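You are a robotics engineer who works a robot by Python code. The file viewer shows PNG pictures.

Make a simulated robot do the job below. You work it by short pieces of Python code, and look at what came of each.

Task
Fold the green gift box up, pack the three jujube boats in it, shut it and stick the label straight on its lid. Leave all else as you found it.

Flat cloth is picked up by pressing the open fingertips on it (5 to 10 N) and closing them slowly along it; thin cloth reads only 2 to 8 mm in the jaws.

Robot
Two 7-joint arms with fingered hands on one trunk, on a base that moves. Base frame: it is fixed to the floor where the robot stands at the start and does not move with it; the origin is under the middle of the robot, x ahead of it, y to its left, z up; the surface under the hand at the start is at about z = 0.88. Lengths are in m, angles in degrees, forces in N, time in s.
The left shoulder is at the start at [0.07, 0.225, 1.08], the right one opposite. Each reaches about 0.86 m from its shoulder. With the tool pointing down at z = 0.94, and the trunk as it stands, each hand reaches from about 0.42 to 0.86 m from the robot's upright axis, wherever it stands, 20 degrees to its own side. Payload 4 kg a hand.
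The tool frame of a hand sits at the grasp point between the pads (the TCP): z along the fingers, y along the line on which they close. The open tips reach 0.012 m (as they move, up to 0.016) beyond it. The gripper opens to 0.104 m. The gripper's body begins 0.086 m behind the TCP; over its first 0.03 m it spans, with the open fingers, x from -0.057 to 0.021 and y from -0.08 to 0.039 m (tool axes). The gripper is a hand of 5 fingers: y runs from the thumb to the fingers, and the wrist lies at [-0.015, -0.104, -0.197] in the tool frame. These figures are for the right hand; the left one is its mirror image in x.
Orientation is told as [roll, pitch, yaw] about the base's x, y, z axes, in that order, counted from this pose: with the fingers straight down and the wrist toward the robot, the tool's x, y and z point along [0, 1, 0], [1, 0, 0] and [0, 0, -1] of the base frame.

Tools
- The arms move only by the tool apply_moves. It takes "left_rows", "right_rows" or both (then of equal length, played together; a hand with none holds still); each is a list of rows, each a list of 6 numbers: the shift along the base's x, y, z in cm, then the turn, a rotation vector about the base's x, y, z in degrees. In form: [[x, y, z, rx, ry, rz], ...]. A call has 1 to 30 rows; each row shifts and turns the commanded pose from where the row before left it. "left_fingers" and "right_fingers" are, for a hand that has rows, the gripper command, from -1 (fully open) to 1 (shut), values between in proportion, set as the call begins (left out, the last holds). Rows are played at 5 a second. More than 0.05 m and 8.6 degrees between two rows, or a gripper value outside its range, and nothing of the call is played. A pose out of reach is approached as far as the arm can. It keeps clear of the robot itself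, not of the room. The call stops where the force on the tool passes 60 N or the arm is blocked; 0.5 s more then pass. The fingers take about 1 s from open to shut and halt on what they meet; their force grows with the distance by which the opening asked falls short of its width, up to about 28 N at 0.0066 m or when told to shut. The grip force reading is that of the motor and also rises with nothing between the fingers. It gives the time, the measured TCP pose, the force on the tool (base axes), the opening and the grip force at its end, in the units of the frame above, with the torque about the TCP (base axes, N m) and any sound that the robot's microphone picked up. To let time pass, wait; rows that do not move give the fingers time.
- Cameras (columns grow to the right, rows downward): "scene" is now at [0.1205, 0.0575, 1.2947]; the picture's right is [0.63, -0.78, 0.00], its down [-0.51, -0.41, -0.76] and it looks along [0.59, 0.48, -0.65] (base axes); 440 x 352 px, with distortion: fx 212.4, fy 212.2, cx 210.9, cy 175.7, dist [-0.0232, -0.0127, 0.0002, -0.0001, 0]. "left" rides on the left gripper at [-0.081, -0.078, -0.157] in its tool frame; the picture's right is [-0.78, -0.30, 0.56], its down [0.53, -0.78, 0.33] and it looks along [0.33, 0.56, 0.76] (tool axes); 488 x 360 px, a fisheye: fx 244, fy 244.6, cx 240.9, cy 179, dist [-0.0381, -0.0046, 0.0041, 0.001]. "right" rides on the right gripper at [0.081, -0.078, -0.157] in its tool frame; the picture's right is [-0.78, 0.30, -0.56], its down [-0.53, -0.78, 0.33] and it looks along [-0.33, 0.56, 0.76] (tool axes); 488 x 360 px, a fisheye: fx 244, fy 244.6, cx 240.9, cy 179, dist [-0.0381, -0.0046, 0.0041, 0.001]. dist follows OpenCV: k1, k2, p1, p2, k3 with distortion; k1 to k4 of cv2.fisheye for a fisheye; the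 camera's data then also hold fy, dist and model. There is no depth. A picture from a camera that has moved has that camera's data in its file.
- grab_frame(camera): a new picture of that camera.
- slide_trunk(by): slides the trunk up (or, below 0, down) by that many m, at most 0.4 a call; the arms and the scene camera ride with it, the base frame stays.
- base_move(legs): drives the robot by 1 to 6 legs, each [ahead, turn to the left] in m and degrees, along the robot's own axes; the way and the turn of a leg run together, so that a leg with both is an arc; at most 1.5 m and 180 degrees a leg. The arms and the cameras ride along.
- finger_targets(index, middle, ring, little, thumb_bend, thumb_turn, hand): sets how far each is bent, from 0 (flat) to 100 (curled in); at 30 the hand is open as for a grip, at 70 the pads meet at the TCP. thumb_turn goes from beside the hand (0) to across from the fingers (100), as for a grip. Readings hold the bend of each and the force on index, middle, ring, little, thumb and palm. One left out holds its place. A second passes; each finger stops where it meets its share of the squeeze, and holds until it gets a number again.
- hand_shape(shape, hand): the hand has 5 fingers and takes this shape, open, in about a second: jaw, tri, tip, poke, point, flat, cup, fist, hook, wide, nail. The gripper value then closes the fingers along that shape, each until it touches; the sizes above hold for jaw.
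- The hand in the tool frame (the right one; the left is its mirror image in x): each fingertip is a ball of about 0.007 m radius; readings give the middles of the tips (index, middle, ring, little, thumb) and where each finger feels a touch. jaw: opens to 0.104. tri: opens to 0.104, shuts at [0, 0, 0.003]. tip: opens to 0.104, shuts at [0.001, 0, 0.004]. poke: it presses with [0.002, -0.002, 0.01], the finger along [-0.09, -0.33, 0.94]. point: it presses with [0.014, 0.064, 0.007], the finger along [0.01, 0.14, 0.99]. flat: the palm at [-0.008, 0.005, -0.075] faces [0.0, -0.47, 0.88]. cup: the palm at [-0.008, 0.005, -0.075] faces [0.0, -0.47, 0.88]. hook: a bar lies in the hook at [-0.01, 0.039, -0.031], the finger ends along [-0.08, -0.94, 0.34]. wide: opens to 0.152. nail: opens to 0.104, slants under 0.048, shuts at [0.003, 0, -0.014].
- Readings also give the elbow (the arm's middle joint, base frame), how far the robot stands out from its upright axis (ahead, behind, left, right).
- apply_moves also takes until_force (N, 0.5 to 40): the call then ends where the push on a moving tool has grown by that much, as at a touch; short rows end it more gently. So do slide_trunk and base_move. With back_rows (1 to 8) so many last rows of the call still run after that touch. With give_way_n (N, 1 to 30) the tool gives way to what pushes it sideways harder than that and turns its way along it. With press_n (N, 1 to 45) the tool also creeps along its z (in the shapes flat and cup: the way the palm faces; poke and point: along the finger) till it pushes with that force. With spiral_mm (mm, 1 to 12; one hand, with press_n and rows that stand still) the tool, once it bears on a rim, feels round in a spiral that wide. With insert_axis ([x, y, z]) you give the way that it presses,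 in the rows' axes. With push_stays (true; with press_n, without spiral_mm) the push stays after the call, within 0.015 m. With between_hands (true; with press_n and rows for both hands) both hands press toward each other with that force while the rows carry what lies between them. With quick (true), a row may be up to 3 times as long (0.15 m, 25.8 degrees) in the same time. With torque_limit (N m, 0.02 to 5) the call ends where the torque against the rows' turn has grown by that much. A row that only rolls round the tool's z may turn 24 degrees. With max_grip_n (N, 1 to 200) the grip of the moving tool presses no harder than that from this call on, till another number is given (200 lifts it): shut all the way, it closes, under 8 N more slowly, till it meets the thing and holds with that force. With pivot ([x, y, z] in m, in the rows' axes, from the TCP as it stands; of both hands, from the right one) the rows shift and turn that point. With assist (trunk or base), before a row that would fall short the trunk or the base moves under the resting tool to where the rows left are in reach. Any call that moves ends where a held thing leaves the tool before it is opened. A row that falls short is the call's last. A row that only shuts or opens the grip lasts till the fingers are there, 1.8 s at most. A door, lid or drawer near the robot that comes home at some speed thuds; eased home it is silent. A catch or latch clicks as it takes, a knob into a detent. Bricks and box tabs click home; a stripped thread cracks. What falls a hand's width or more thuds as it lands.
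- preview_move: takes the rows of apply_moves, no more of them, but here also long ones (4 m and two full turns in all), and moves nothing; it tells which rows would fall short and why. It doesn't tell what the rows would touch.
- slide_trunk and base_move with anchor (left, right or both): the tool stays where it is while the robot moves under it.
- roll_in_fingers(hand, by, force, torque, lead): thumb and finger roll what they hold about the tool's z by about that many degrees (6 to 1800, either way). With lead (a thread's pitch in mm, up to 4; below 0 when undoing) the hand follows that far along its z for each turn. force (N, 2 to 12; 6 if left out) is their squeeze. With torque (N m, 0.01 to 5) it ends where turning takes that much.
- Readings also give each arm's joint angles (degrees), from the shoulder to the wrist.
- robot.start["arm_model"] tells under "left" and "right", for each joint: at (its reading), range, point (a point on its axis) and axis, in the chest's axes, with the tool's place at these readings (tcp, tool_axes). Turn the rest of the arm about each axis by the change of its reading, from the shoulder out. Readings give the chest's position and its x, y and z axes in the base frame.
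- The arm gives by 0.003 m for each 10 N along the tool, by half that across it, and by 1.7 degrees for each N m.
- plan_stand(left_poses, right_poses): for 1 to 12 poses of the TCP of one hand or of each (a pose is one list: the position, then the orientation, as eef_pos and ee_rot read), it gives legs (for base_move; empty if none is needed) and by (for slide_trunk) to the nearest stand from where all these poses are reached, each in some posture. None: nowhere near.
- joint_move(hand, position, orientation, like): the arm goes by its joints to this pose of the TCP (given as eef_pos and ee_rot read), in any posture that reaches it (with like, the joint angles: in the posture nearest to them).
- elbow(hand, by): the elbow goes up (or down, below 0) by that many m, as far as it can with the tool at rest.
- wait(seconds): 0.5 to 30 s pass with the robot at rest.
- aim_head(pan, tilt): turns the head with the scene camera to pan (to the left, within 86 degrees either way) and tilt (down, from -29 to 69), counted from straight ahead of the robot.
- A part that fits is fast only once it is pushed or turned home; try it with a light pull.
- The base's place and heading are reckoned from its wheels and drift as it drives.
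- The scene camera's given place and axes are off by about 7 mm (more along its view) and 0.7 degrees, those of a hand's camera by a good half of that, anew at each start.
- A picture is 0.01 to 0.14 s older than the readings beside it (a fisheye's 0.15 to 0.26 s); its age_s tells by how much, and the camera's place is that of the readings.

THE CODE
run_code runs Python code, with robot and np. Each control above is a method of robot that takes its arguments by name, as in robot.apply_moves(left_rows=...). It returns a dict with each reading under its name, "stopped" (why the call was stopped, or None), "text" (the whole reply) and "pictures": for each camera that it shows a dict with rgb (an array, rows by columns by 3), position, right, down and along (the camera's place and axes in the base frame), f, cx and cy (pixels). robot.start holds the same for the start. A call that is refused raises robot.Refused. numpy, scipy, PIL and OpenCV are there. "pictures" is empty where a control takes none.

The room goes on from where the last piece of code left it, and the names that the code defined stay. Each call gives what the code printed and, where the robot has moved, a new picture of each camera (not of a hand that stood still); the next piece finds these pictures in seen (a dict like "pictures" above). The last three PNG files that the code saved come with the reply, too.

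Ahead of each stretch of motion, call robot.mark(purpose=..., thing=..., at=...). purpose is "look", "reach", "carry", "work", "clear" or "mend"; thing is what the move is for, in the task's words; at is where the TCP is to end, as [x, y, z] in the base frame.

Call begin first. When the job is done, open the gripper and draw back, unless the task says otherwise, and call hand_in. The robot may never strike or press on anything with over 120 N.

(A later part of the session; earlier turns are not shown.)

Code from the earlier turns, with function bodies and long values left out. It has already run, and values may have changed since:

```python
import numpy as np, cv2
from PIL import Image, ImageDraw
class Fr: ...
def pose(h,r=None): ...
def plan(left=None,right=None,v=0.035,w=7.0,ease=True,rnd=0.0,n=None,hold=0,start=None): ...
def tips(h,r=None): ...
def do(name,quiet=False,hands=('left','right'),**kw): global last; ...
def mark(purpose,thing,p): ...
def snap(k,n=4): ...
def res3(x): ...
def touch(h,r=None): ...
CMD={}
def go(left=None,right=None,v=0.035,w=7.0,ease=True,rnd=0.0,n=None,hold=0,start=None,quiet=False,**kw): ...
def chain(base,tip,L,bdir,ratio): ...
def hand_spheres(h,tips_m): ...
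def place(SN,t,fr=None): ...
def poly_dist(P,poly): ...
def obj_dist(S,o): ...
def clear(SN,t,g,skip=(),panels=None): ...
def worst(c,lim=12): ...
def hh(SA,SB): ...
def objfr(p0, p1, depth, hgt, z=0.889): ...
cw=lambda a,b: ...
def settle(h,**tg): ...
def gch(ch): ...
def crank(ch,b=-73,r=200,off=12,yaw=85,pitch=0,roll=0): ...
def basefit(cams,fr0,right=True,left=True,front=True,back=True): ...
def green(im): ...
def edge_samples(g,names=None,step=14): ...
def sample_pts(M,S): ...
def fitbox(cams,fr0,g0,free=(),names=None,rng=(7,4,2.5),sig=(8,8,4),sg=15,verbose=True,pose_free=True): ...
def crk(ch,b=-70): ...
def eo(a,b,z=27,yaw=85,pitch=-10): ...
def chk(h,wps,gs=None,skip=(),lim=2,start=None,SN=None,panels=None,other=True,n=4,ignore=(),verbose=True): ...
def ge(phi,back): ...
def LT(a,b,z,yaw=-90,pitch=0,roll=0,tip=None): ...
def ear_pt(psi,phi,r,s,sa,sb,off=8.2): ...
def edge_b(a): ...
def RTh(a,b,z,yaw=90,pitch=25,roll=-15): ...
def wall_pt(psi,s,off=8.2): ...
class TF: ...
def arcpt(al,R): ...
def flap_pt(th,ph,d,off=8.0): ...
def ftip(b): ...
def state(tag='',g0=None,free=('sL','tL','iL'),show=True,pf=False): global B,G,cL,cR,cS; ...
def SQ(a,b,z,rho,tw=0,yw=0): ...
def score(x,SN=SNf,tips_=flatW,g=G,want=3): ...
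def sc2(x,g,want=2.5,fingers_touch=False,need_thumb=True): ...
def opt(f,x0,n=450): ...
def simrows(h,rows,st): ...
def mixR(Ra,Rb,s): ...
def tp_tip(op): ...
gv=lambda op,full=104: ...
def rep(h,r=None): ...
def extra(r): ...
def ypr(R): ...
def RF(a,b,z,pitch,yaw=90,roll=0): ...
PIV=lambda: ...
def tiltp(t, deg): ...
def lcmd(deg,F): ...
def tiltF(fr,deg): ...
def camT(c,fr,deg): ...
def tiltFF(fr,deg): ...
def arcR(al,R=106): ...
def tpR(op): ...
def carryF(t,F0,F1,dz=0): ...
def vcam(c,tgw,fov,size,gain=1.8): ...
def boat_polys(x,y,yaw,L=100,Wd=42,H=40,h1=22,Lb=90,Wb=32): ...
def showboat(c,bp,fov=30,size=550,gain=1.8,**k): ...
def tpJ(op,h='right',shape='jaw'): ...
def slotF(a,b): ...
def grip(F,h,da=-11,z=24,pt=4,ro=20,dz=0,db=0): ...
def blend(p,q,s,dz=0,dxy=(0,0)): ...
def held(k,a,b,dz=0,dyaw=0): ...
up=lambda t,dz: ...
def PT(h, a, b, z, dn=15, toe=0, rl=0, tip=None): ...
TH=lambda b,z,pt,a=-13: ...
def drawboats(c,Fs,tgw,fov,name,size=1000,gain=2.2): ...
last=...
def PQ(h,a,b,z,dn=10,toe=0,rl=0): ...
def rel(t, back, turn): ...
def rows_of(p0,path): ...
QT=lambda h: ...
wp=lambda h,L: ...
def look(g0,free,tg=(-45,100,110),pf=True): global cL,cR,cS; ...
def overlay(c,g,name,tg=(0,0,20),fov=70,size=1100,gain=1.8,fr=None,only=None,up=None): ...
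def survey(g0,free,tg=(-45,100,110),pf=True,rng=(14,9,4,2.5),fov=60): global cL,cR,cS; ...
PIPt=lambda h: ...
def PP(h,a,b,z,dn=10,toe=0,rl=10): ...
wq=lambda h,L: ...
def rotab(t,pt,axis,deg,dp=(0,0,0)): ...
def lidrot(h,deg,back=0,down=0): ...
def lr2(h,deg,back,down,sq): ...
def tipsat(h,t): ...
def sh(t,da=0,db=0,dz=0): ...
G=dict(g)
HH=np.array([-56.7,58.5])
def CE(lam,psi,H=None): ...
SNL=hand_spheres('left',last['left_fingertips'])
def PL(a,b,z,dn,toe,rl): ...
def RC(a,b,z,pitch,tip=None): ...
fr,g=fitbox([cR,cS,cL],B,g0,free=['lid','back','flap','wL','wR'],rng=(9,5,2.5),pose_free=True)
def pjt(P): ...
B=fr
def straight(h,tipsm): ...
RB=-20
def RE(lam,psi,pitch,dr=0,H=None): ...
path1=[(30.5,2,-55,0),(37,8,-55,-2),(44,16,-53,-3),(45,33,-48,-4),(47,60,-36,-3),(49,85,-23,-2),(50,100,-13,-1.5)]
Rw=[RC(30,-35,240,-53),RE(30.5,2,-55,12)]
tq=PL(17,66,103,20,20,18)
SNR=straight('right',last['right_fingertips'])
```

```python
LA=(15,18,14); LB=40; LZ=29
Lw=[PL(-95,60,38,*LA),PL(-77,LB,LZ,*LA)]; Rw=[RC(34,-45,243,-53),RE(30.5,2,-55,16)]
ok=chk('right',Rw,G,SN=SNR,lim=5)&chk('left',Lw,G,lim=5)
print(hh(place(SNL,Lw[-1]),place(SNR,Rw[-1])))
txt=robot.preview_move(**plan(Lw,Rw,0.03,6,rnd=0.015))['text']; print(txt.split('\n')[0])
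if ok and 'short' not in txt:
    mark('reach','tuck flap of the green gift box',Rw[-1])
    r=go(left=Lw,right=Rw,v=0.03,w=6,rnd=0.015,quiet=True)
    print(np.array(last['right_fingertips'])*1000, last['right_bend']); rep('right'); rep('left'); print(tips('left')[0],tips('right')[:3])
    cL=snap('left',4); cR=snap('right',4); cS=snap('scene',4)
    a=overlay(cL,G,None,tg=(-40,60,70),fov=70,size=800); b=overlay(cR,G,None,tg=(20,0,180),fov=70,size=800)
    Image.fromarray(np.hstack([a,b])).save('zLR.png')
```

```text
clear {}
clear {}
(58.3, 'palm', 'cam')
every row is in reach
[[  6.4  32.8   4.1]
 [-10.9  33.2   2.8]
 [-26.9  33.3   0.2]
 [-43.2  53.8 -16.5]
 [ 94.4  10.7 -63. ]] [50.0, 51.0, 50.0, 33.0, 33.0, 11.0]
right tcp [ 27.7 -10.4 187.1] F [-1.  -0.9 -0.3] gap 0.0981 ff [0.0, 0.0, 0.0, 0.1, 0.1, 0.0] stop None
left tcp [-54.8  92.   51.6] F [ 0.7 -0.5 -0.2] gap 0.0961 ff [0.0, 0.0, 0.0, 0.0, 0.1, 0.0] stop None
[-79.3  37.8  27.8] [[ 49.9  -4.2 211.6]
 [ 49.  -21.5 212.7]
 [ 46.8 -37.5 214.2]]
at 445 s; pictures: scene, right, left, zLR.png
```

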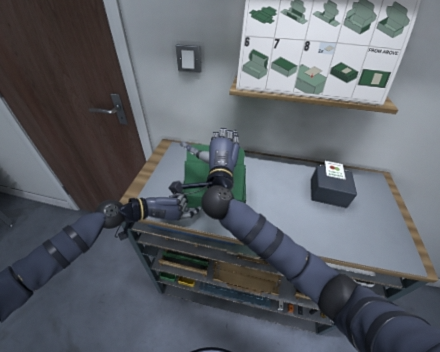

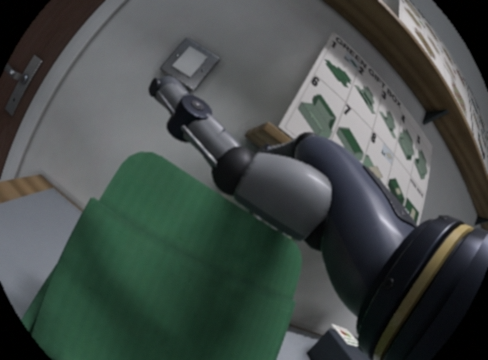

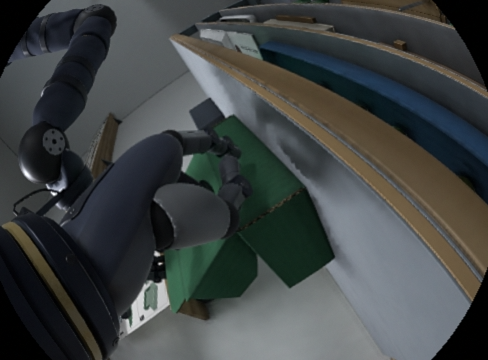

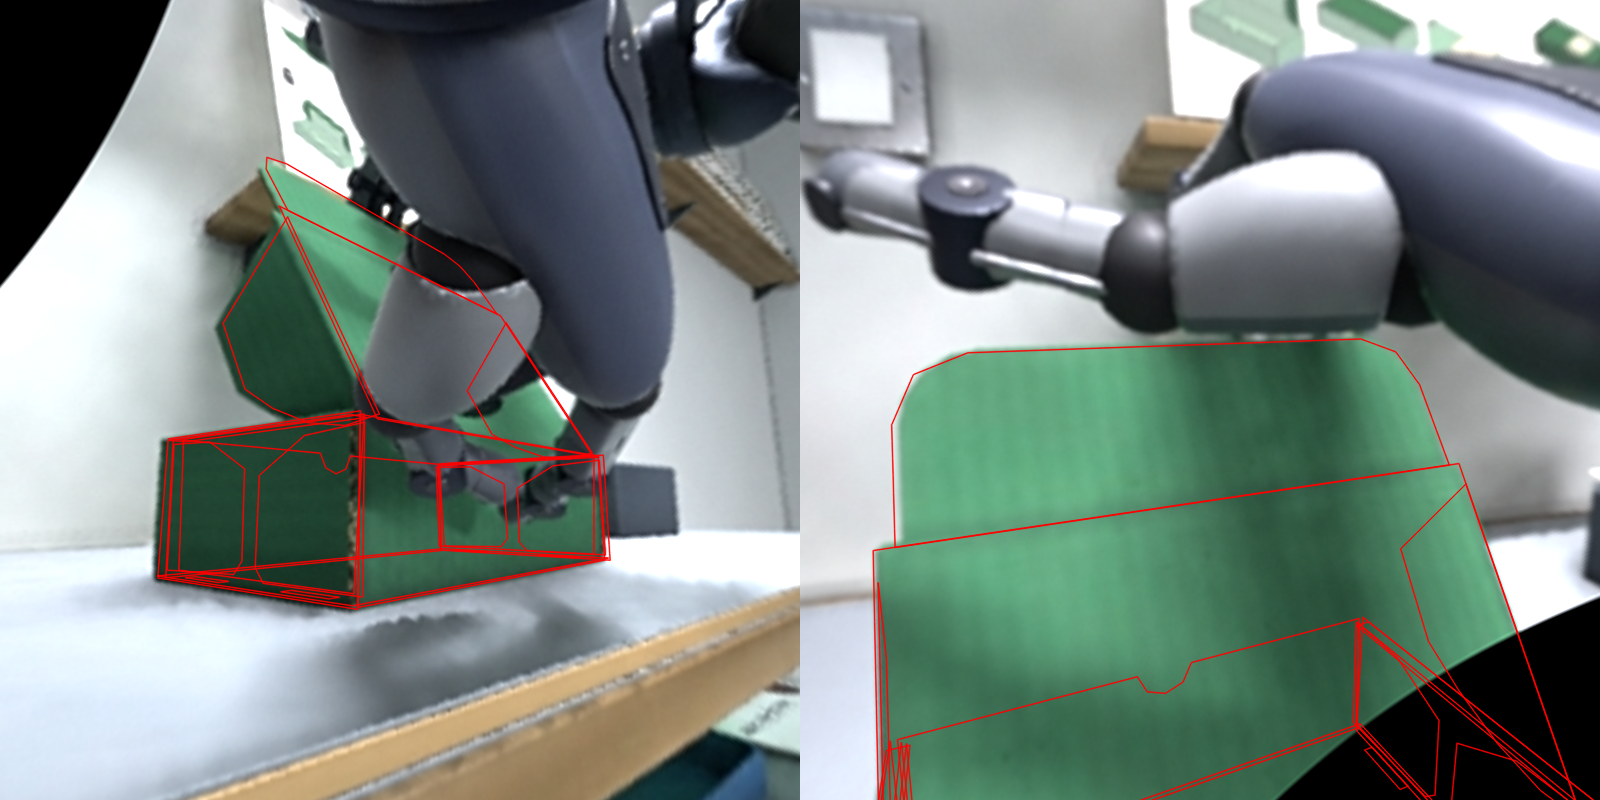

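```python
tl0=np.array(last['left_fingertips'][0]); print(tl0, B.l(CMD['left'][0])*1000)
SNL=hand_spheres('left',last['left_fingertips']); SNR=straight('right',last['right_fingertips'])
dl=-66.3-tips('left')[0][0]
Lw=[sh(CMD['left'],dl,0,0)]; Rw=[RE(30.5,2,-55,-1.5)]
mark('reach','tuck flap of the green gift box',Rw[-1])
r=go(left=Lw,right=Rw,v=0.004,w=6,start='cmd',quiet=True,until_force=2.0,hold=1)
rep('right'); rep('left'); print(tips('left')[0],tips('right')[:3]); print(touch('right'),touch('left'))
```

```text
[-0.0143  0.0625  0.0003] [-52.70233801  94.47792072  52.50765356]
right tcp [ 19.   -9.  172.3] F [ 0.6 -0.   1.7] gap 0.0976 ff [0.1, 0.0, 0.6, 0.0, 0.1, 0.0] stop None
left tcp [-41.5  93.2  52.1] F [-0.1 -0.7  0.3] gap 0.0961 ff [0.1, 0.0, 0.0, 0.0, 0.0, 0.0] stop None
[-66.   38.9  28.4] [[ 41.2  -2.8 196.8]
 [ 40.3 -20.1 197.9]
 [ 39.9 -37.5 199.8]]
[(2, 'box', [33.0, -36.7, 198.1], 'rel', [-6.9, 0.7, -1.7])] None
at 447 s; pictures: scene, right, left
```

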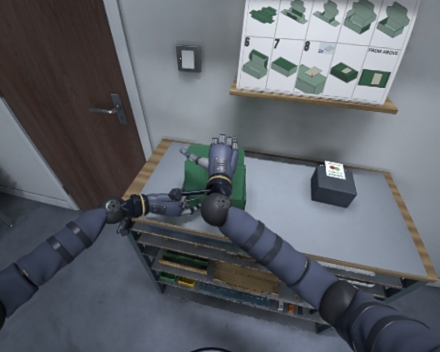

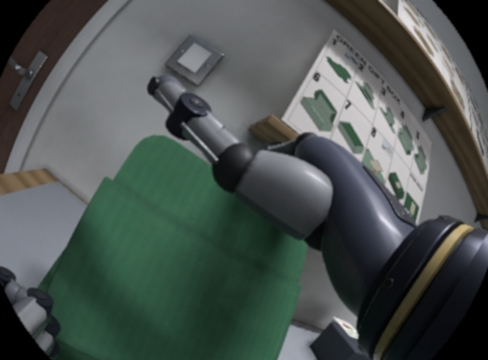

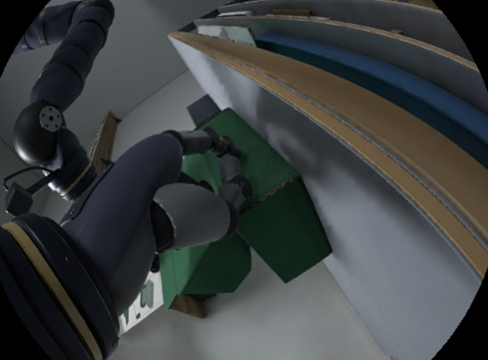

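```python
HH=np.array([-55.5,60.5]); print(CE(32,2.5))
t=CMD['right']; tm_=pose('right')
cp=tm_[1].T@(B.w(np.array([0.033,RB/1000,0.198]))-tm_[0]); print(cp*1000)
seg=[(33.5,4,-55,-2.5),(39,10,-55,-3.7),(45,18,-53,-4.7),(46,35,-48,-5)]
Rw=[RE(*x) for x in seg]
print([min(hh(place(SNL,pose('left')),place(SNR,x)) for x in Rw)])
mark('work','tuck flap of the green gift box',Rw[-1])
r=go(right=Rw,v=0.005,w=3,start='cmd',quiet=True,until_force=11)
rep('right'); rep('left'); print(tips('right')[:3]); print(touch('right'),touch('left'))
cL=snap('left',4); cR=snap('right',4); cS=snap('scene',4)
gg=dict(G,lid=46,flap=35)
a=overlay(cL,gg,None,tg=(0,60,100),fov=60,size=800); b=overlay(cR,gg,None,tg=(30,20,130),fov=75,size=800)
Image.fromarray(np.hstack([a,b])).save('zLR.png')
```

```text
(array([  3.90394952, 155.56619158]), array([ 33.0172301 , 197.92627767]))
[-10.86994563  29.10906844  -3.27248771]
[(12.7, 'palm', 'cam')]
right tcp [ 57.8  -7.7 126.4] F [ 6.1 -0.   8.4] gap 0.1005 ff [6.9, 0.0, 0.1, 2.9, 0.0, 0.0] stop None
left tcp [-41.6  94.3  51.6] F [-0.6 -0.3  0.3] gap 0.0961 ff [0.1, 0.1, 0.0, 0.0, 0.1, 0.0] stop None
[[ 84.4  -2.5 148.1]
 [ 82.1 -18.6 149.2]
 [ 80.4 -34.9 151.7]]
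[(0, 'box', [51.2, 0.2, 178.2], 'rel', [-33.2, 2.7, 30.1]), (3, 'box', [50.6, -54.3, 178.7], 'rel', [-29.2, -0.1, 3.5])] None
at 451 s; pictures: scene, right, zLR.png
```

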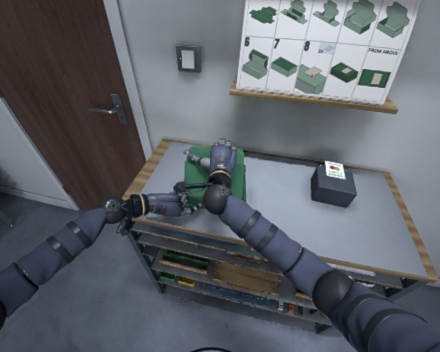

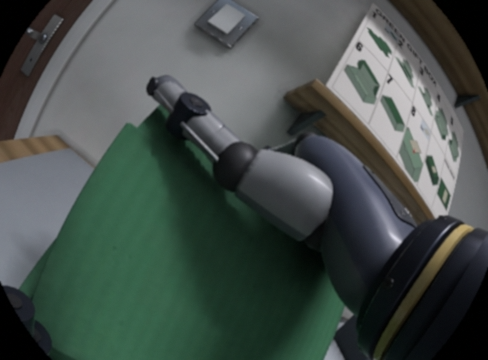

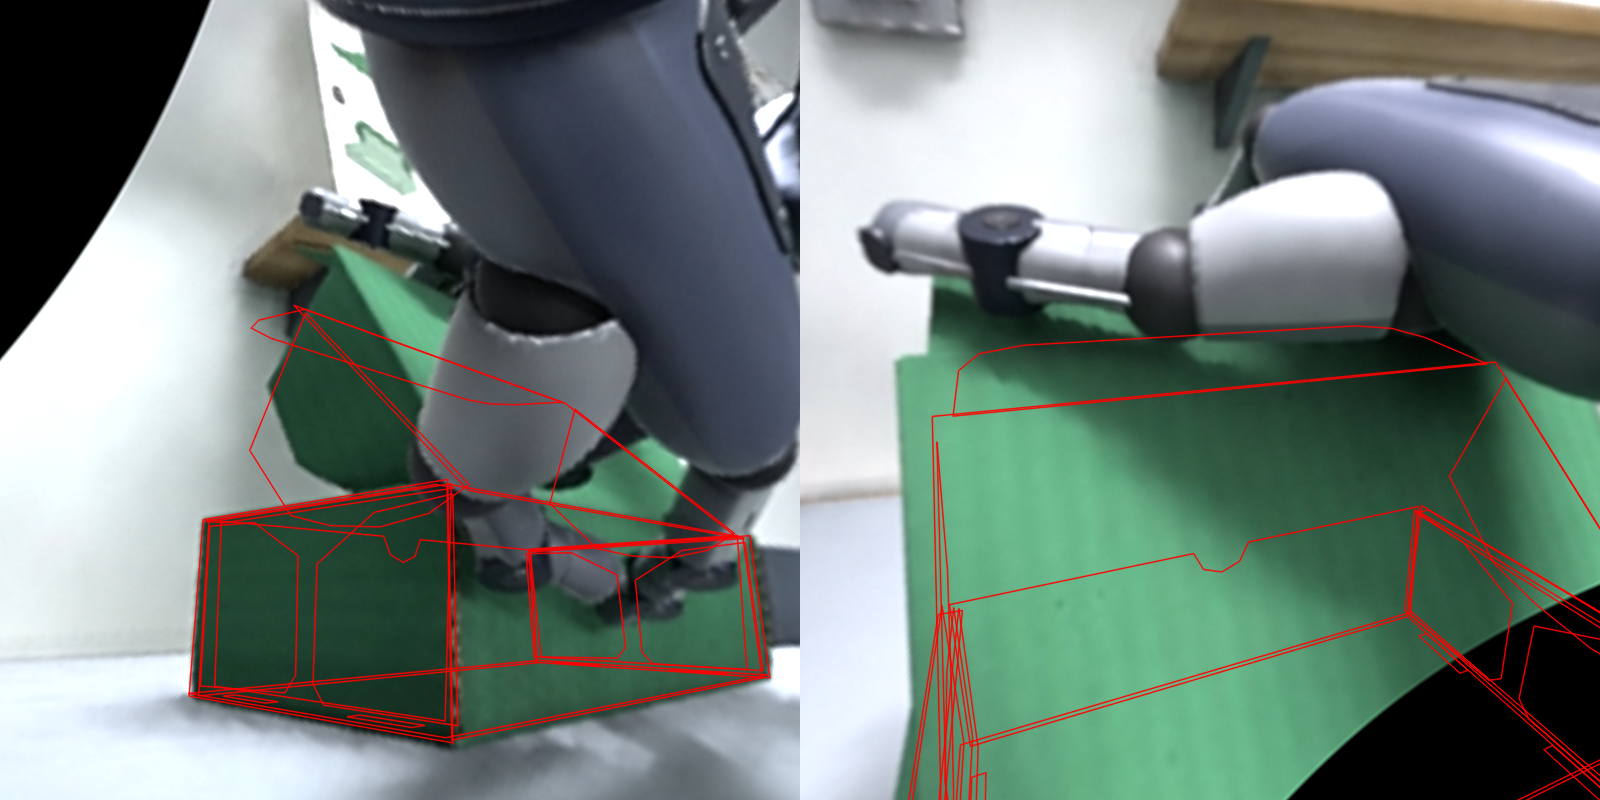

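```python
tm_=pose('right'); En=np.array([51.0,178.3])
cp=tm_[1].T@(B.w(np.array([En[0],RB,En[1]])/1000)-tm_[0]); print(cp*1000)
def inv(E,H=None):
    H=HH if H is None else np.array(H); d=np.array(E)-H; r_=np.linalg.norm(d); psi=np.degrees(np.arccos(np.clip((r_**2-112.1**2-51.4**2)/(2*112.1*51.4),-1,1)))
    return round(np.degrees(np.arctan2(d[0],d[1]))-np.degrees(np.arcsin(51.4*np.sin(np.radians(psi))/r_)),1),round(psi,1)
print(inv(En),inv(En,(-58,60.5)))
seg=[(35,45,-42,-1.5),(37,62,-33,-1),(39,80,-22,-0.5),(41,96,-13,-0.5)]
Rw=[RE(*x) for x in seg]
for x,t in zip(seg,Rw): print(x,worst(clear(SNR,t,dict(G,lid=x[0],flap=x[1])),15),hh(place(SNL,pose('left')),place(SNR,t)),(B.l(t[0]+t[1]@np.array(last['right_fingertips'][1]))*1000).round())
txt=robot.preview_move(**plan(None,Rw,0.01,4,start=dict(CMD)))['text']; print(txt.split('\n')[0])
if 'short' not in txt:
    mark('work','tuck flap of the green gift box',Rw[1])
    r=go(right=Rw[:2],v=0.008,w=3.5,start='cmd',quiet=True,until_force=8)
    rep('right'); rep('left'); print(tips('right')[:3]); print(touch('right'),touch('left'))
    cL=snap('left',4); cR=snap('right',4); cS=snap('scene',4)
    gg=dict(G,lid=37,flap=62)
    a=overlay(cL,gg,None,tg=(0,60,100),fov=60,size=800); b=overlay(cR,gg,None,tg=(30,20,130),fov=75,size=800)
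    Image.fromarray(np.hstack([a,b])).save('zLR.png')
```

```text
[-12.41729549  33.94186515 -39.82757593]
(np.float64(32.9), np.float64(29.7)) (np.float64(35.4), np.float64(23.7))
(35, 45, -42, -1.5) {'lid': (-6.0, 'thumb2'), 'flap': (-5.9, 'thumb2'), 'wL': (8.1, 'thumb2')} (20.0, 'palm', 'cam') [ 86. -18. 128.]
(37, 62, -33, -1) {'lid': (-10.5, 'thumb2'), 'flap': (-8.4, 'thumb3'), 'wL': (5.2, 'thumb2')} (29.4, 'palm', 'cam') [ 85. -18. 105.]
(39, 80, -22, -0.5) {'lid': (-10.0, 'thumb2'), 'flap': (-7.5, 'thumb3'), 'wL': (3.7, 'thumb3')} (43.8, 'palm', 'cam') [ 75. -18.  83.]
(41, 96, -13, -0.5) {'lid': (-9.0, 'thumb2'), 'flap': (-3.4, 'thumb3'), 'front': (0.2, 'middle3'), 'wL': (0.4, 'thumb3')} (54.2, 'palm', 'cam') [ 62. -18.  66.]
every row is in reach
right tcp [56.1 -6.9 92.4] F [2.3 0.  3.7] gap 0.1211 ff [3.6, 0.0, 0.0, 1.8, 1.7, 0.0] stop None
left tcp [-42.1  93.9  52. ] F [-0.3 -0.3 -0.9] gap 0.0961 ff [0.0, 0.0, 0.0, 0.0, 0.0, 0.0] stop None
[[ 85.8  -4.  105.4]
 [ 85.6 -17.6 108.1]
 [ 84.6 -34.  110.9]]
[(0, 'box', [58.6, -0.0, 146.0], 'rel', [-27.2, 4.0, 40.6]), (3, 'box', [57.3, -54.6, 145.9], 'rel', [-33.5, -0.4, 11.4]), (4, 'box', [4.5, 42.3, 151.3], 'rel', [-11.2, -51.4, -19.2])] None
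at 454 s; pictures: scene, right, zLR.png
```

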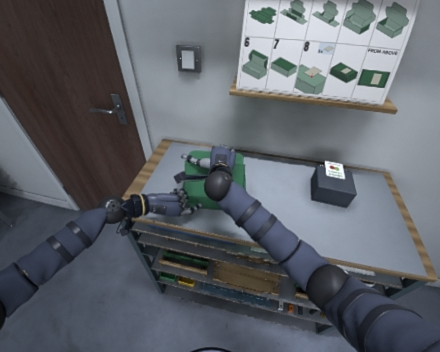

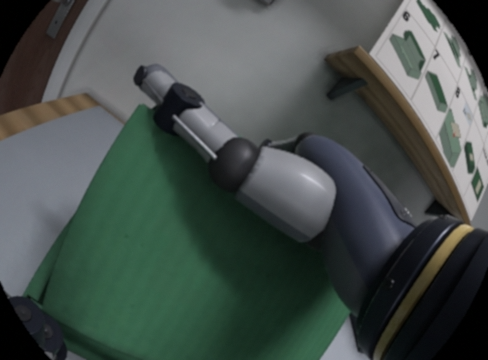

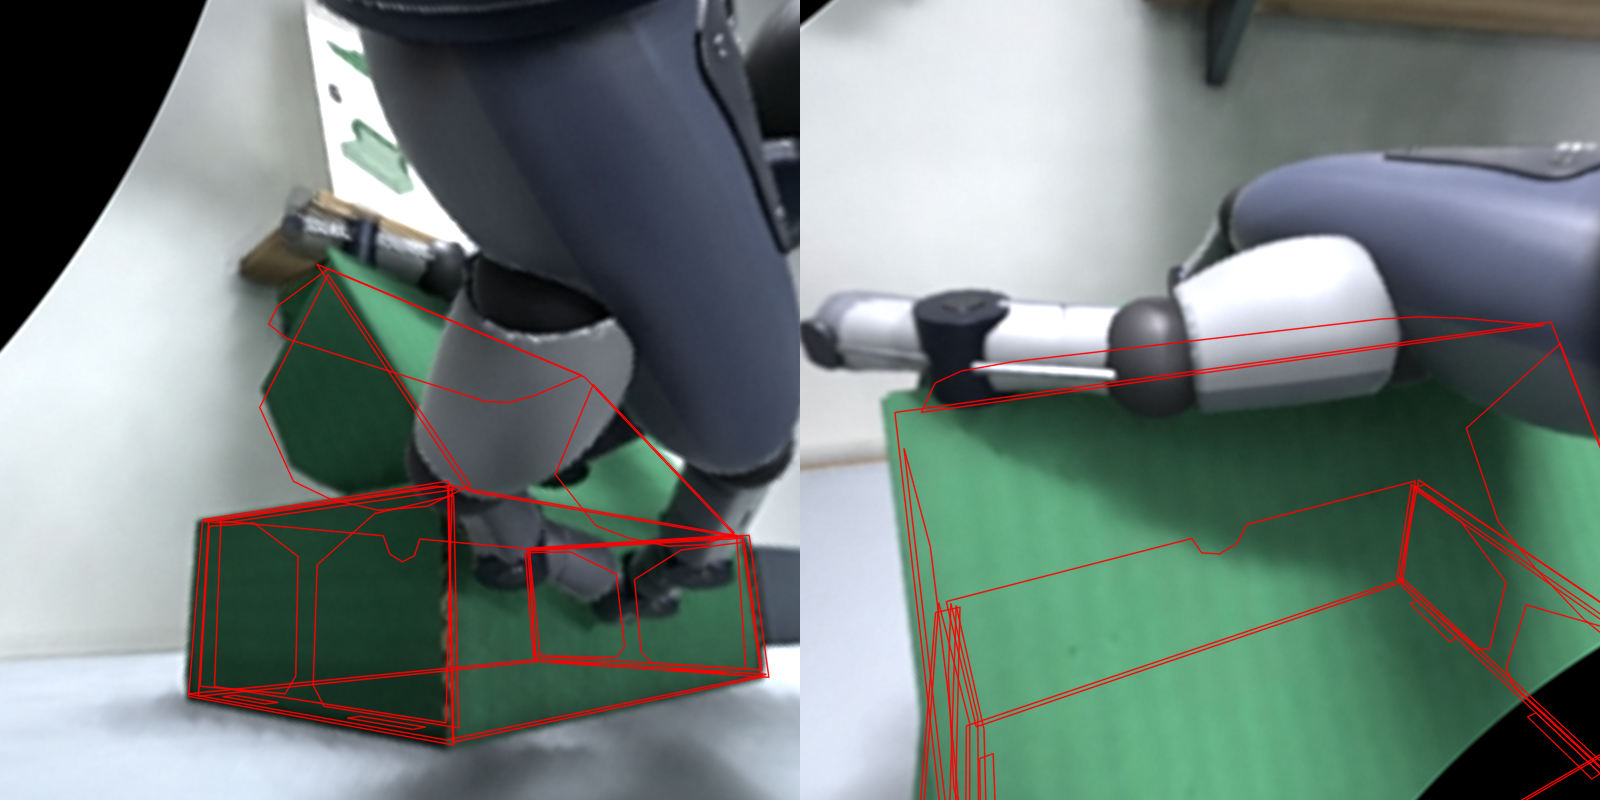

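```python
tm_=pose('right'); En=np.array([58.2,146.0]); print(inv(En))
cp=tm_[1].T@(B.w(np.array([En[0],RB,En[1]])/1000)-tm_[0]); print(cp*1000)
seg=[(35.5,80,-25,-0.5),(37,95,-18,-0.5)]
Rw=[RE(*x) for x in seg]; SNR=straight('right',last['right_fingertips'])
ok=True
for x,t in zip(seg,Rw):
    c=clear(SNR,t,dict(G,lid=x[0],flap=x[1])); print(x,worst(c,15),hh(place(SNL,pose('left')),place(SNR,t)),(B.l(t[0]+t[1]@np.array(last['right_fingertips'][1]))*1000).round())
    ok&=all(v[0]>3 for k,v in c.items() if k not in('lid','flap','wL'))
txt=robot.preview_move(**plan(None,Rw,0.01,4,start=dict(CMD)))['text']; print(txt.split('\n')[0])
if ok and 'short' not in txt:
    mark('work','tuck flap of the green gift box',Rw[1])
    r=go(right=Rw,v=0.008,w=3.5,start='cmd',quiet=True,until_force=8)
    rep('right'); rep('left'); print(tips('right')[:3]); print(touch('right'),touch('left'))
    cL=snap('left',4); cR=snap('right',4); cS=snap('scene',4)
    gg=dict(G,lid=37,flap=95)
    a=overlay(cL,gg,None,tg=(0,60,100),fov=60,size=800); b=overlay(cR,gg,None,tg=(30,20,130),fov=75,size=800)
    Image.fromarray(np.hstack([a,b])).save('zLR.png')
```

```text
(np.float64(34.1), np.float64(64.1))
[-12.66991658  31.03634727 -43.88173519]
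(35.5, 80, -25, -0.5) {'flap': (-4.9, 'thumb2'), 'lid': (-4.4, 'thumb3'), 'wL': (1.3, 'thumb2')} (38.8, 'palm', 'cam') [ 77. -18.  88.]
(37, 95, -18, -0.5) {'lid': (-8.2, 'thumb3'), 'flap': (-5.6, 'thumb3'), 'wL': (-2.9, 'thumb3'), 'front': (7.0, 'index3')} (44.4, 'palm', 'cam') [ 66. -18.  72.]
every row is in reach
t 454.9 stopped stopped in row 4 (right hand): the held thing left the tool; the commanded pose is now the measured one
L box [-43.3  94.3  53.7] rpy [  75.     9.3 -111.2] F [-1.5 -0.3 -0.7] gap 0.0 point bend [29.0, 100.0, 100.0, 100.0, 98.0, 87.0] ff [1.2, 0.1, 0.0, 0.1, 0.0, 0.0]
R box [52.8 -6.2 86.3] rpy [  1.1 -27.   -1.1] F [ 4.4 -1.4  5.4] gap 0.1112 fingers bend [50.0, 51.0, 50.0, 30.0, 36.0, 4.0] ff [1.6, 0.0, 0.1, 1.0, 3.8, 0.1]
  | left_touch: [[-0.0126, 0.0611, 0.0053], -, -, -, -] | right_touch: [[0.0087, 0.0353, -0.0416], -, -, [-0.0472, 0.0346, -0.043], [0.0908, -0.0099, -0.0673]] | right joints allow a turn about the tool's z of: [40.0, -160.0] | stopped in row 4 (right hand): the held thing left the tool; the commanded pose is now the measured one
right tcp [52.8 -6.2 86.3] F [ 4.4 -1.4  5.4] gap 0.1112 ff [1.6, 0.0, 0.1, 1.0, 3.8, 0.1] stop stopped in row 4 (right hand): the held thing left the tool; the commanded pose is now the measured one
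left tcp [-43.3  94.3  53.7] F [-1.5 -0.3 -0.7] gap 0.0 ff [1.2, 0.1, 0.0, 0.1, 0.0, 0.0] stop stopped in row 4 (right hand): the held thing left the tool; the commanded pose is now the measured one
[[ 84.   -0.9  98.9]
 [ 83.5 -17.6  98.7]
 [ 82.6 -33.9 101.4]]
[(0, 'box', [65.5, 1.5, 139.5], 'rel', [-18.5, 2.4, 40.6]), (3, 'box', [63.6, -54.4, 139.5], 'rel', [-30.2, 0.3, 11.8]), (4, 'box', [14.4, 84.1, 143.3], 'rel', [-4.0, -11.9, -4.5])] [(0, 'box', [-62.6, 39.5, 30.5], 'rel', [6.7, -0.3, 0.1])]
at 455 s; pictures: scene, right, left, zLR.png
```

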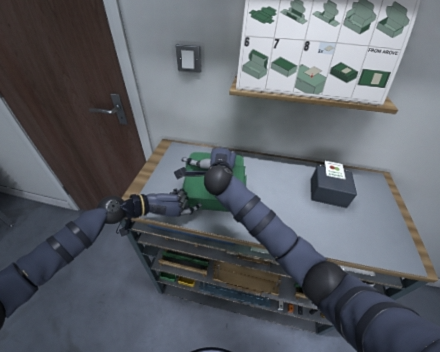

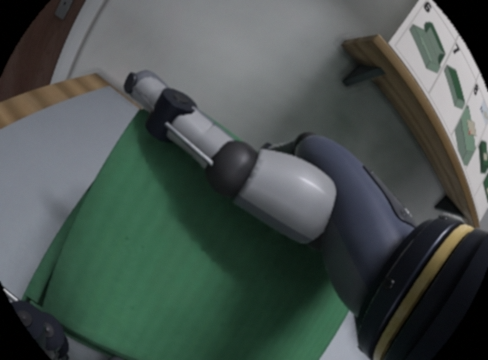

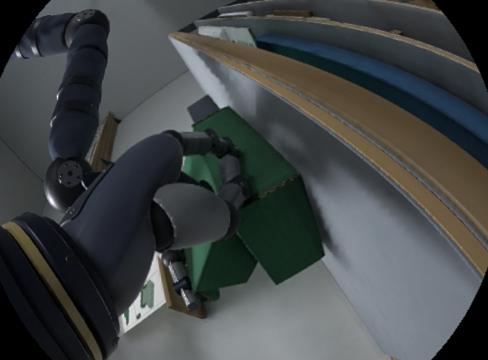

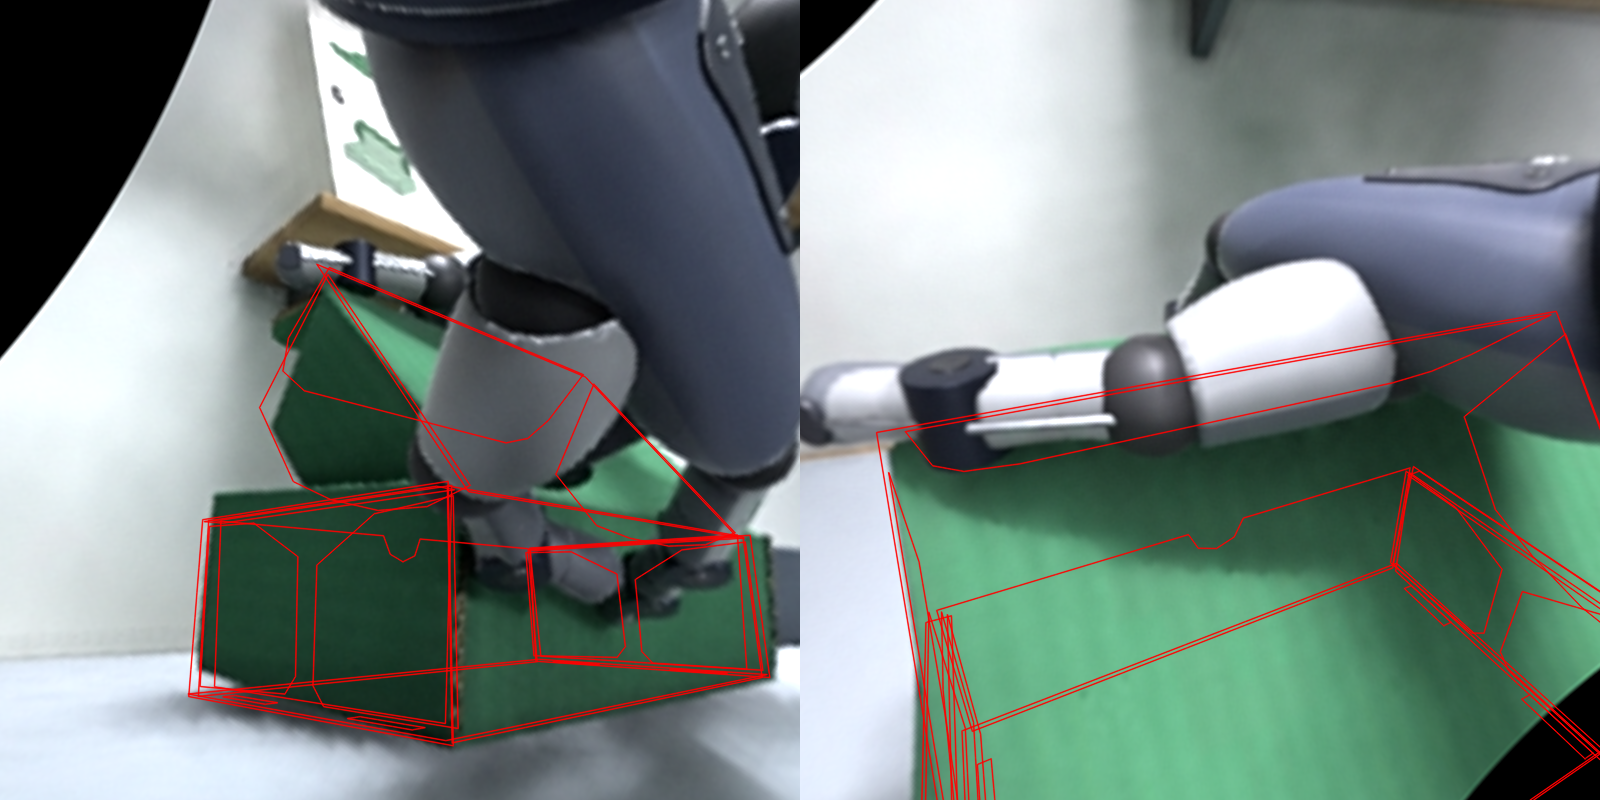

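```python
CMD['right']=pose('right')
mark('mend','tuck flap of the green gift box',pose('right'))
r=do('finger_targets',quiet=True,thumb_bend=8,thumb_turn=0,hand='right')
print(np.array(last['right_fingertips'])*1000, last['right_bend'])
rep('right'); rep('left'); print(touch('right'),touch('left'))
cL=snap('left',4); cR=snap('right',4); cS=snap('scene',4)
gg=dict(G,lid=38,flap=62)
a=overlay(cL,gg,None,tg=(0,60,100),fov=60,size=800); b=overlay(cR,gg,None,tg=(30,20,130),fov=75,size=800)
Image.fromarray(np.hstack([a,b])).save('zLR.png')
```

```text
[[  7.5  42.4   2.8]
 [-10.9  33.2   2.8]
 [-27.2  33.9  -0.2]
 [-46.3  57.6 -19.2]
 [108.  -22.7 -85.5]] [43.0, 51.0, 50.0, 29.0, 34.0, 4.0]
right tcp [50.5 -4.9 82.7] F [ 1.2 -0.4  1.4] gap 0.1347 ff [0.7, 0.0, 0.1, 1.6, 0.0, 0.0] stop None
left tcp [-43.3  94.4  53.7] F [-0.6  0.9  0.1] gap 0.0 ff [0.7, 0.1, 0.1, 0.1, 0.0, 0.0] stop None
[(0, 'box', [69.5, 4.0, 132.9], 'rel', [-20.1, 1.9, 33.3]), (3, 'box', [66.9, -53.2, 133.3], 'rel', [-25.9, -1.2, 7.9])] [(0, 'box', [-61.4, 39.5, 30.3], 'rel', [7.8, -0.2, -0.3])]
at 456 s; pictures: scene, right, zLR.png
```

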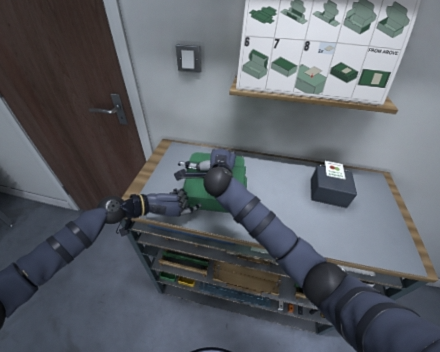

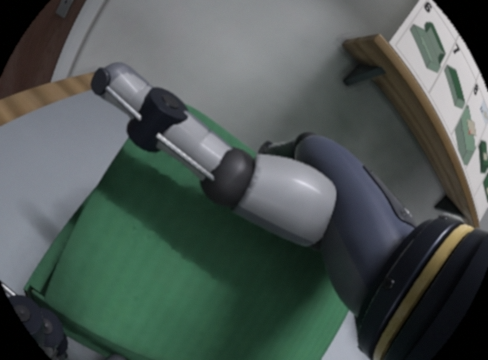

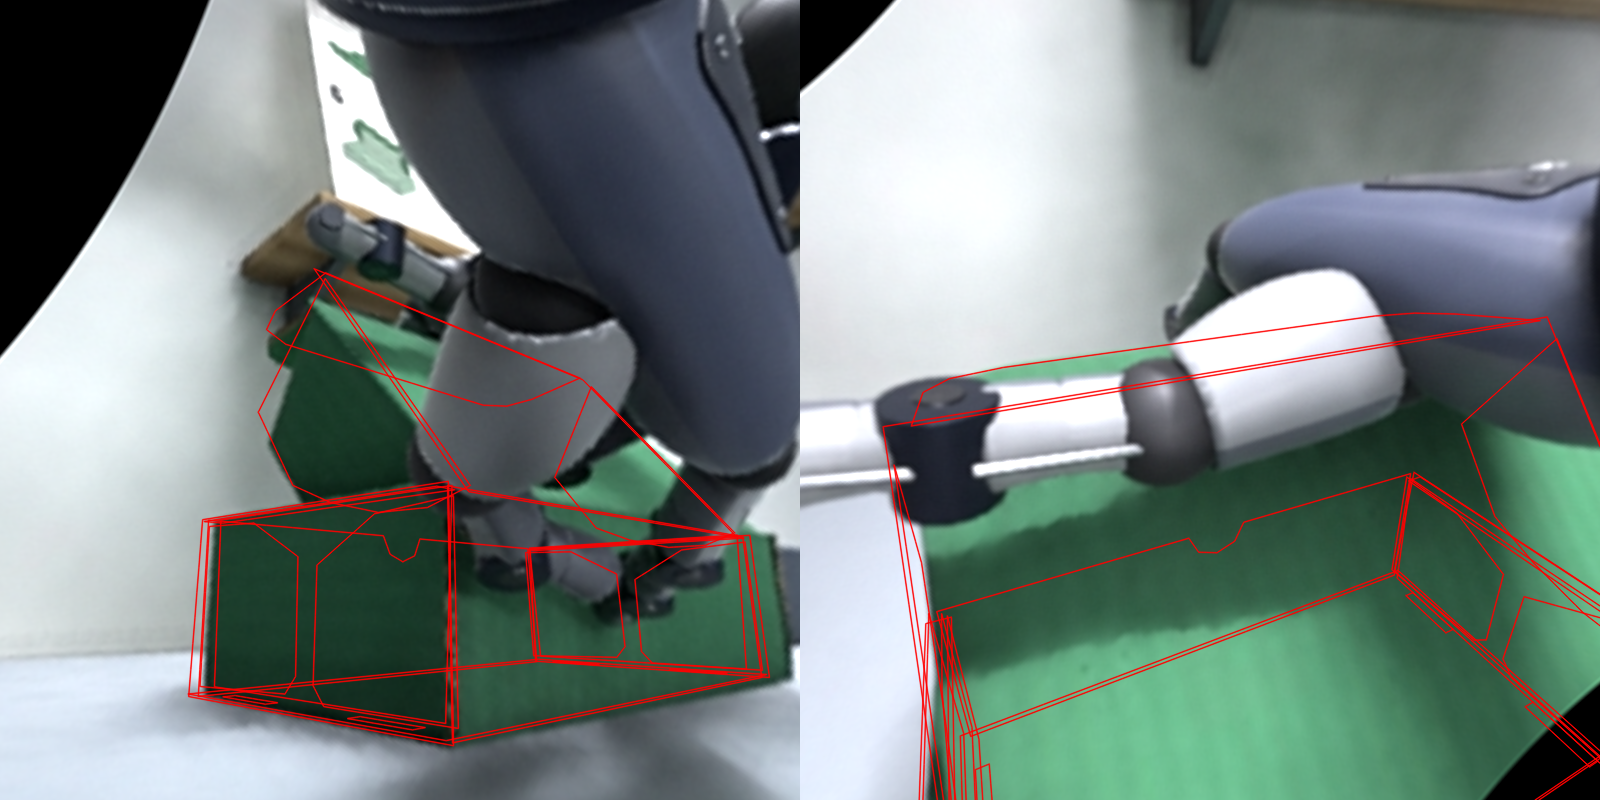

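```python
g0=dict(G,lid=47,flap=52,back=89,wL=85,wR=85)
o=B.w(np.array([-0.003,-0.004,0])); B1=Fr(o[0],o[1],B.yaw-4,B.o[2])
fr,g=fitbox([cR,cS,cL],B1,g0,free=['lid','back','flap'],rng=(12,8,4,2.5),pose_free=True)
print(B.l(fr.o)*1000,fr.yaw-B.yaw)
a=overlay(cL,g,None,tg=(0,60,100),fov=60,fr=fr,size=800); b=overlay(cR,g,None,tg=(0,20,100),fov=95,fr=fr,size=800)
Image.fromarray(np.hstack([a,b])).save('zLR.png')
overlay(cS,g,'zS.png',tg=(0,0,70),fov=35,gain=1.4,size=900,fr=fr)
for t_ in touch('right'): 
    p=fr.l(B.w(np.array(t_[2])/1000))*1000; print(p.round(1),inv(p[[0,2]]))
print(fr.l(B.w(np.array(touch('left')[0][2])/1000))*1000)
```

```text
edges 132 med 1.06 shift [-4.2  2.5  1.3] sd [0.3 0.1 0.1 1.  0.8 0.8] {'lid': 46.3, 'back': 87.8, 'flap': 48.2}
[-6.98803402 -1.21714834  0.        ] -2.7271298122627865
[ 76.2   8.9 132.9] (np.float64(45.9), np.float64(50.3))
[ 76.3 -48.4 133.3] (np.float64(46.0), np.float64(49.7))
[-56.28764062  38.08214444  30.3       ]
at 456 s; pictures: zLR.png, zS.png
```

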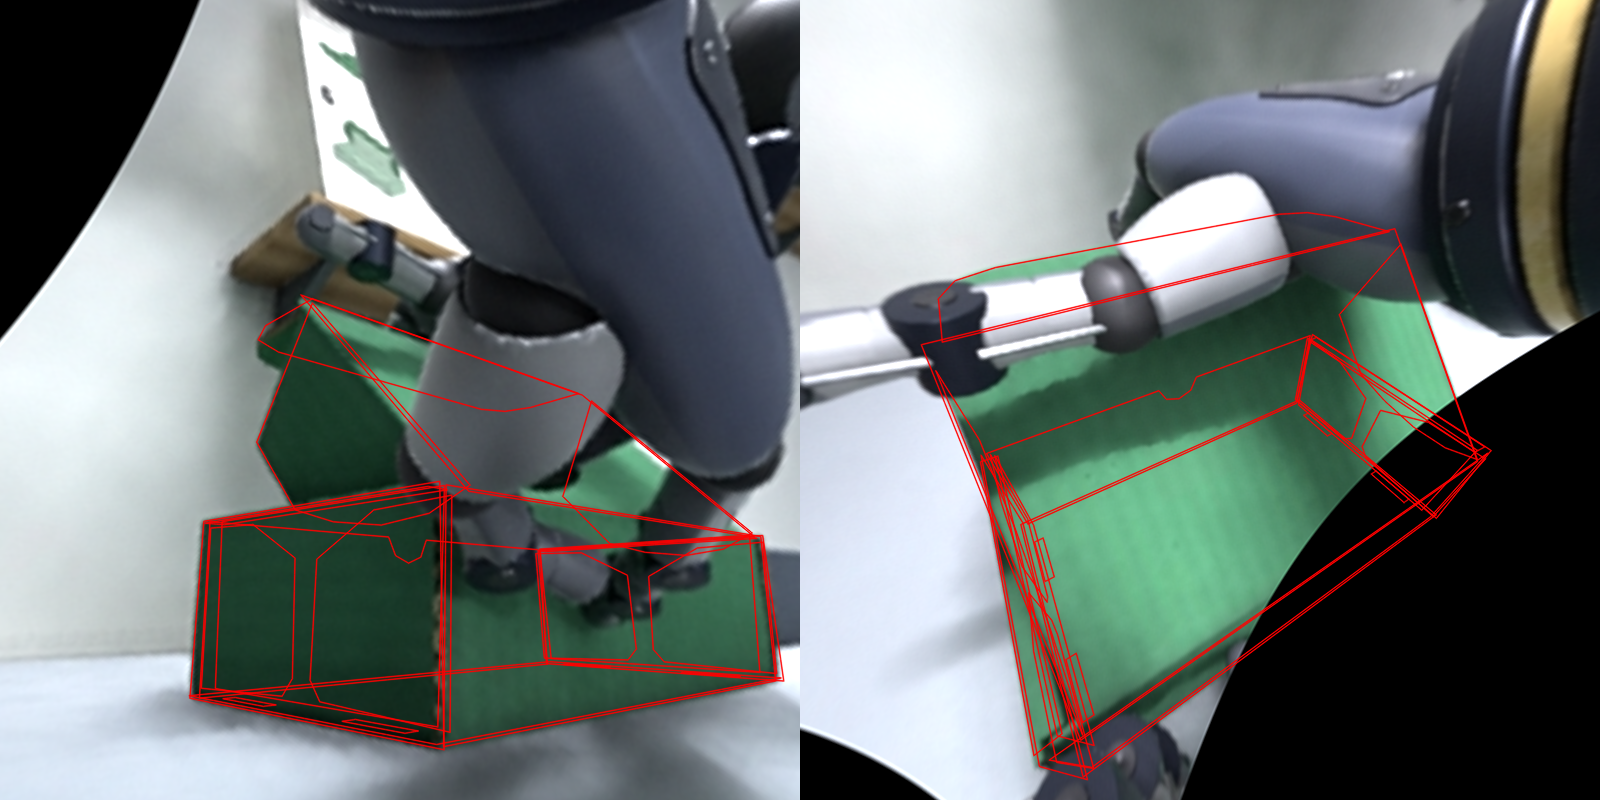

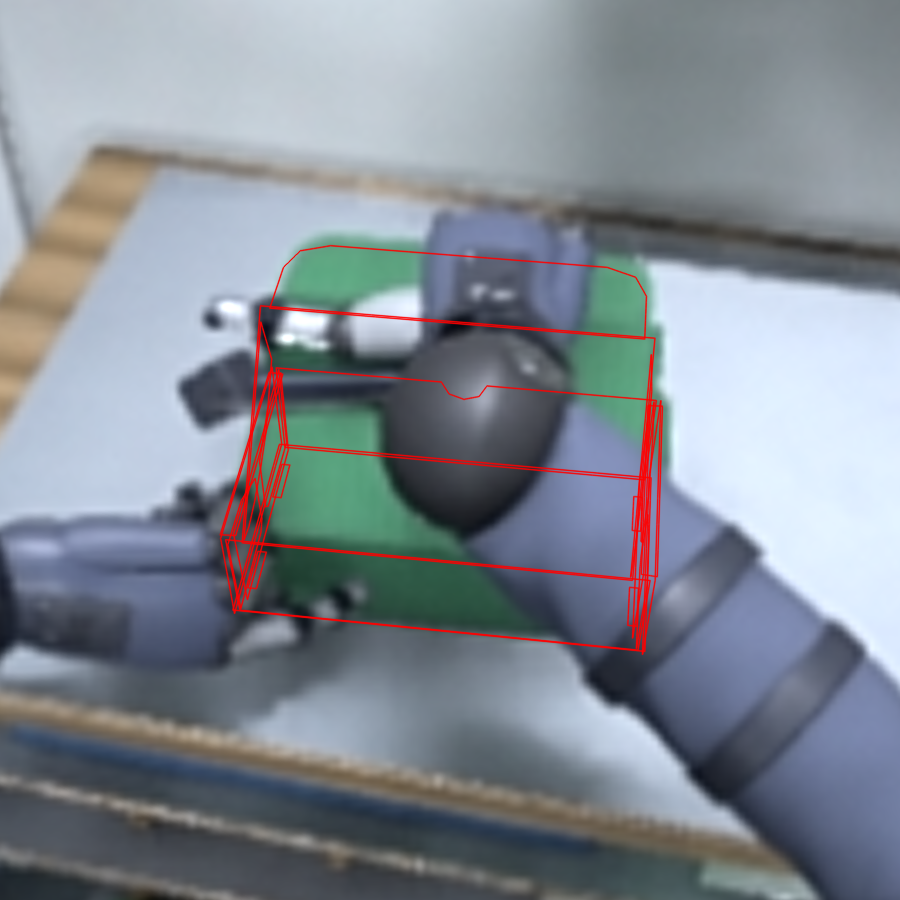

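```python
Bold=B; B=fr; G.update(lid=46,back=89,flap=50)
SNR=straight('right',last['right_fingertips']); SNL=hand_spheres('left',last['left_fingertips'])
tp_=tips('left')[0]; print(tp_)
c0=CMD['left']
Lw=[sh(c0,-5,-4,0),sh(c0,-5,-38,0),sh(c0,-1.0,-42,0)]
ok=chk('left',Lw,G,lim=3,ignore=('back',)); print(clear(SNL,Lw[-1],G)['back'],[ (k,v) for k,v in clear(SNL,Lw[-1],G).items() if v[0]<12])
tm_=pose('right'); En=np.array([76.2,133.1]); RB=-20
cp=tm_[1].T@(B.w(np.array([En[0],RB,En[1]])/1000)-tm_[0]); print(cp*1000, ypr('right') if False else '')
seg=[(46,62,-24,-1.5),(47,80,-17,-2),(47.5,96,-11,-2)]
Rw=[RE(*x) for x in seg]
for x,t in zip(seg,Rw):
    c=clear(SNR,t,dict(G,lid=x[0],flap=x[1])); print(x,worst(c,20),hh(place(SNL,Lw[-1]),place(SNR,t)),(B.l(t[0]+t[1]@np.array(last['right_fingertips'][1]))*1000).round())
if ok:
    mark('reach','green gift box',Lw[-1])
    r=go(left=Lw,v=0.012,w=4,start='cmd',quiet=True,rnd=0.003)
    rep('right'); rep('left'); print(touch('right'),touch('left'),tips('left')[0])
```

```text
[-64.1  38.   30.6]
clear {'lid': (8.3, 'middle1', 2), 'ebL': (11.3, 'thumb2', 0), 'sL': (11.3, 'thumb2', 0), 'yellow': (11.5, 'index3', 0)}
(-3.5, 'index3') [('back', (-3.5, 'index3')), ('lid', (8.3, 'middle1'))]
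[-19.21392955  38.824121   -37.02086414] 
(46, 62, -24, -1.5) {'flap': (-6.3, 'middle1'), 'lid': (11.4, 'palm'), 'wL': (13.1, 'thumb2')} (33.4, 'palm', 'cam') [ 84. -12.  83.]
(47, 80, -17, -2) {'flap': (-6.6, 'middle1'), 'lid': (1.4, 'palm'), 'front': (7.5, 'middle3'), 'wL': (13.7, 'thumb2')} (37.6, 'palm', 'cam') [ 72. -12.  66.]
(47.5, 96, -11, -2) {'front': (-6.8, 'ring3'), 'lid': (-6.5, 'palm'), 'flap': (-6.5, 'middle1'), 'wL': (17.5, 'thumb3'), 'red': (17.5, 'middle3')} (31.4, 'little2', 'thumb1') [ 58. -12.  54.]
right tcp [57.8 -0.6 82.9] F [ 3.7 -0.4  2.5] gap 0.1353 ff [3.8, 0.0, 0.0, 0.1, 0.0, 0.1] stop None
left tcp [-41.4  52.   52.7] F [-1.   1.   0.1] gap 0.0961 ff [1.7, 0.0, 0.1, 0.0, 0.0, 0.1] stop None
[(0, 'box', [74.2, 8.2, 131.0], 'rel', [-17.4, 2.6, 36.4])] [(0, 'box', [-58.6, -3.7, 29.2], 'rel', [6.1, 0.1, -0.3])] [-64.7  -3.7  29.5]
at 458 s; pictures: scene, left
```

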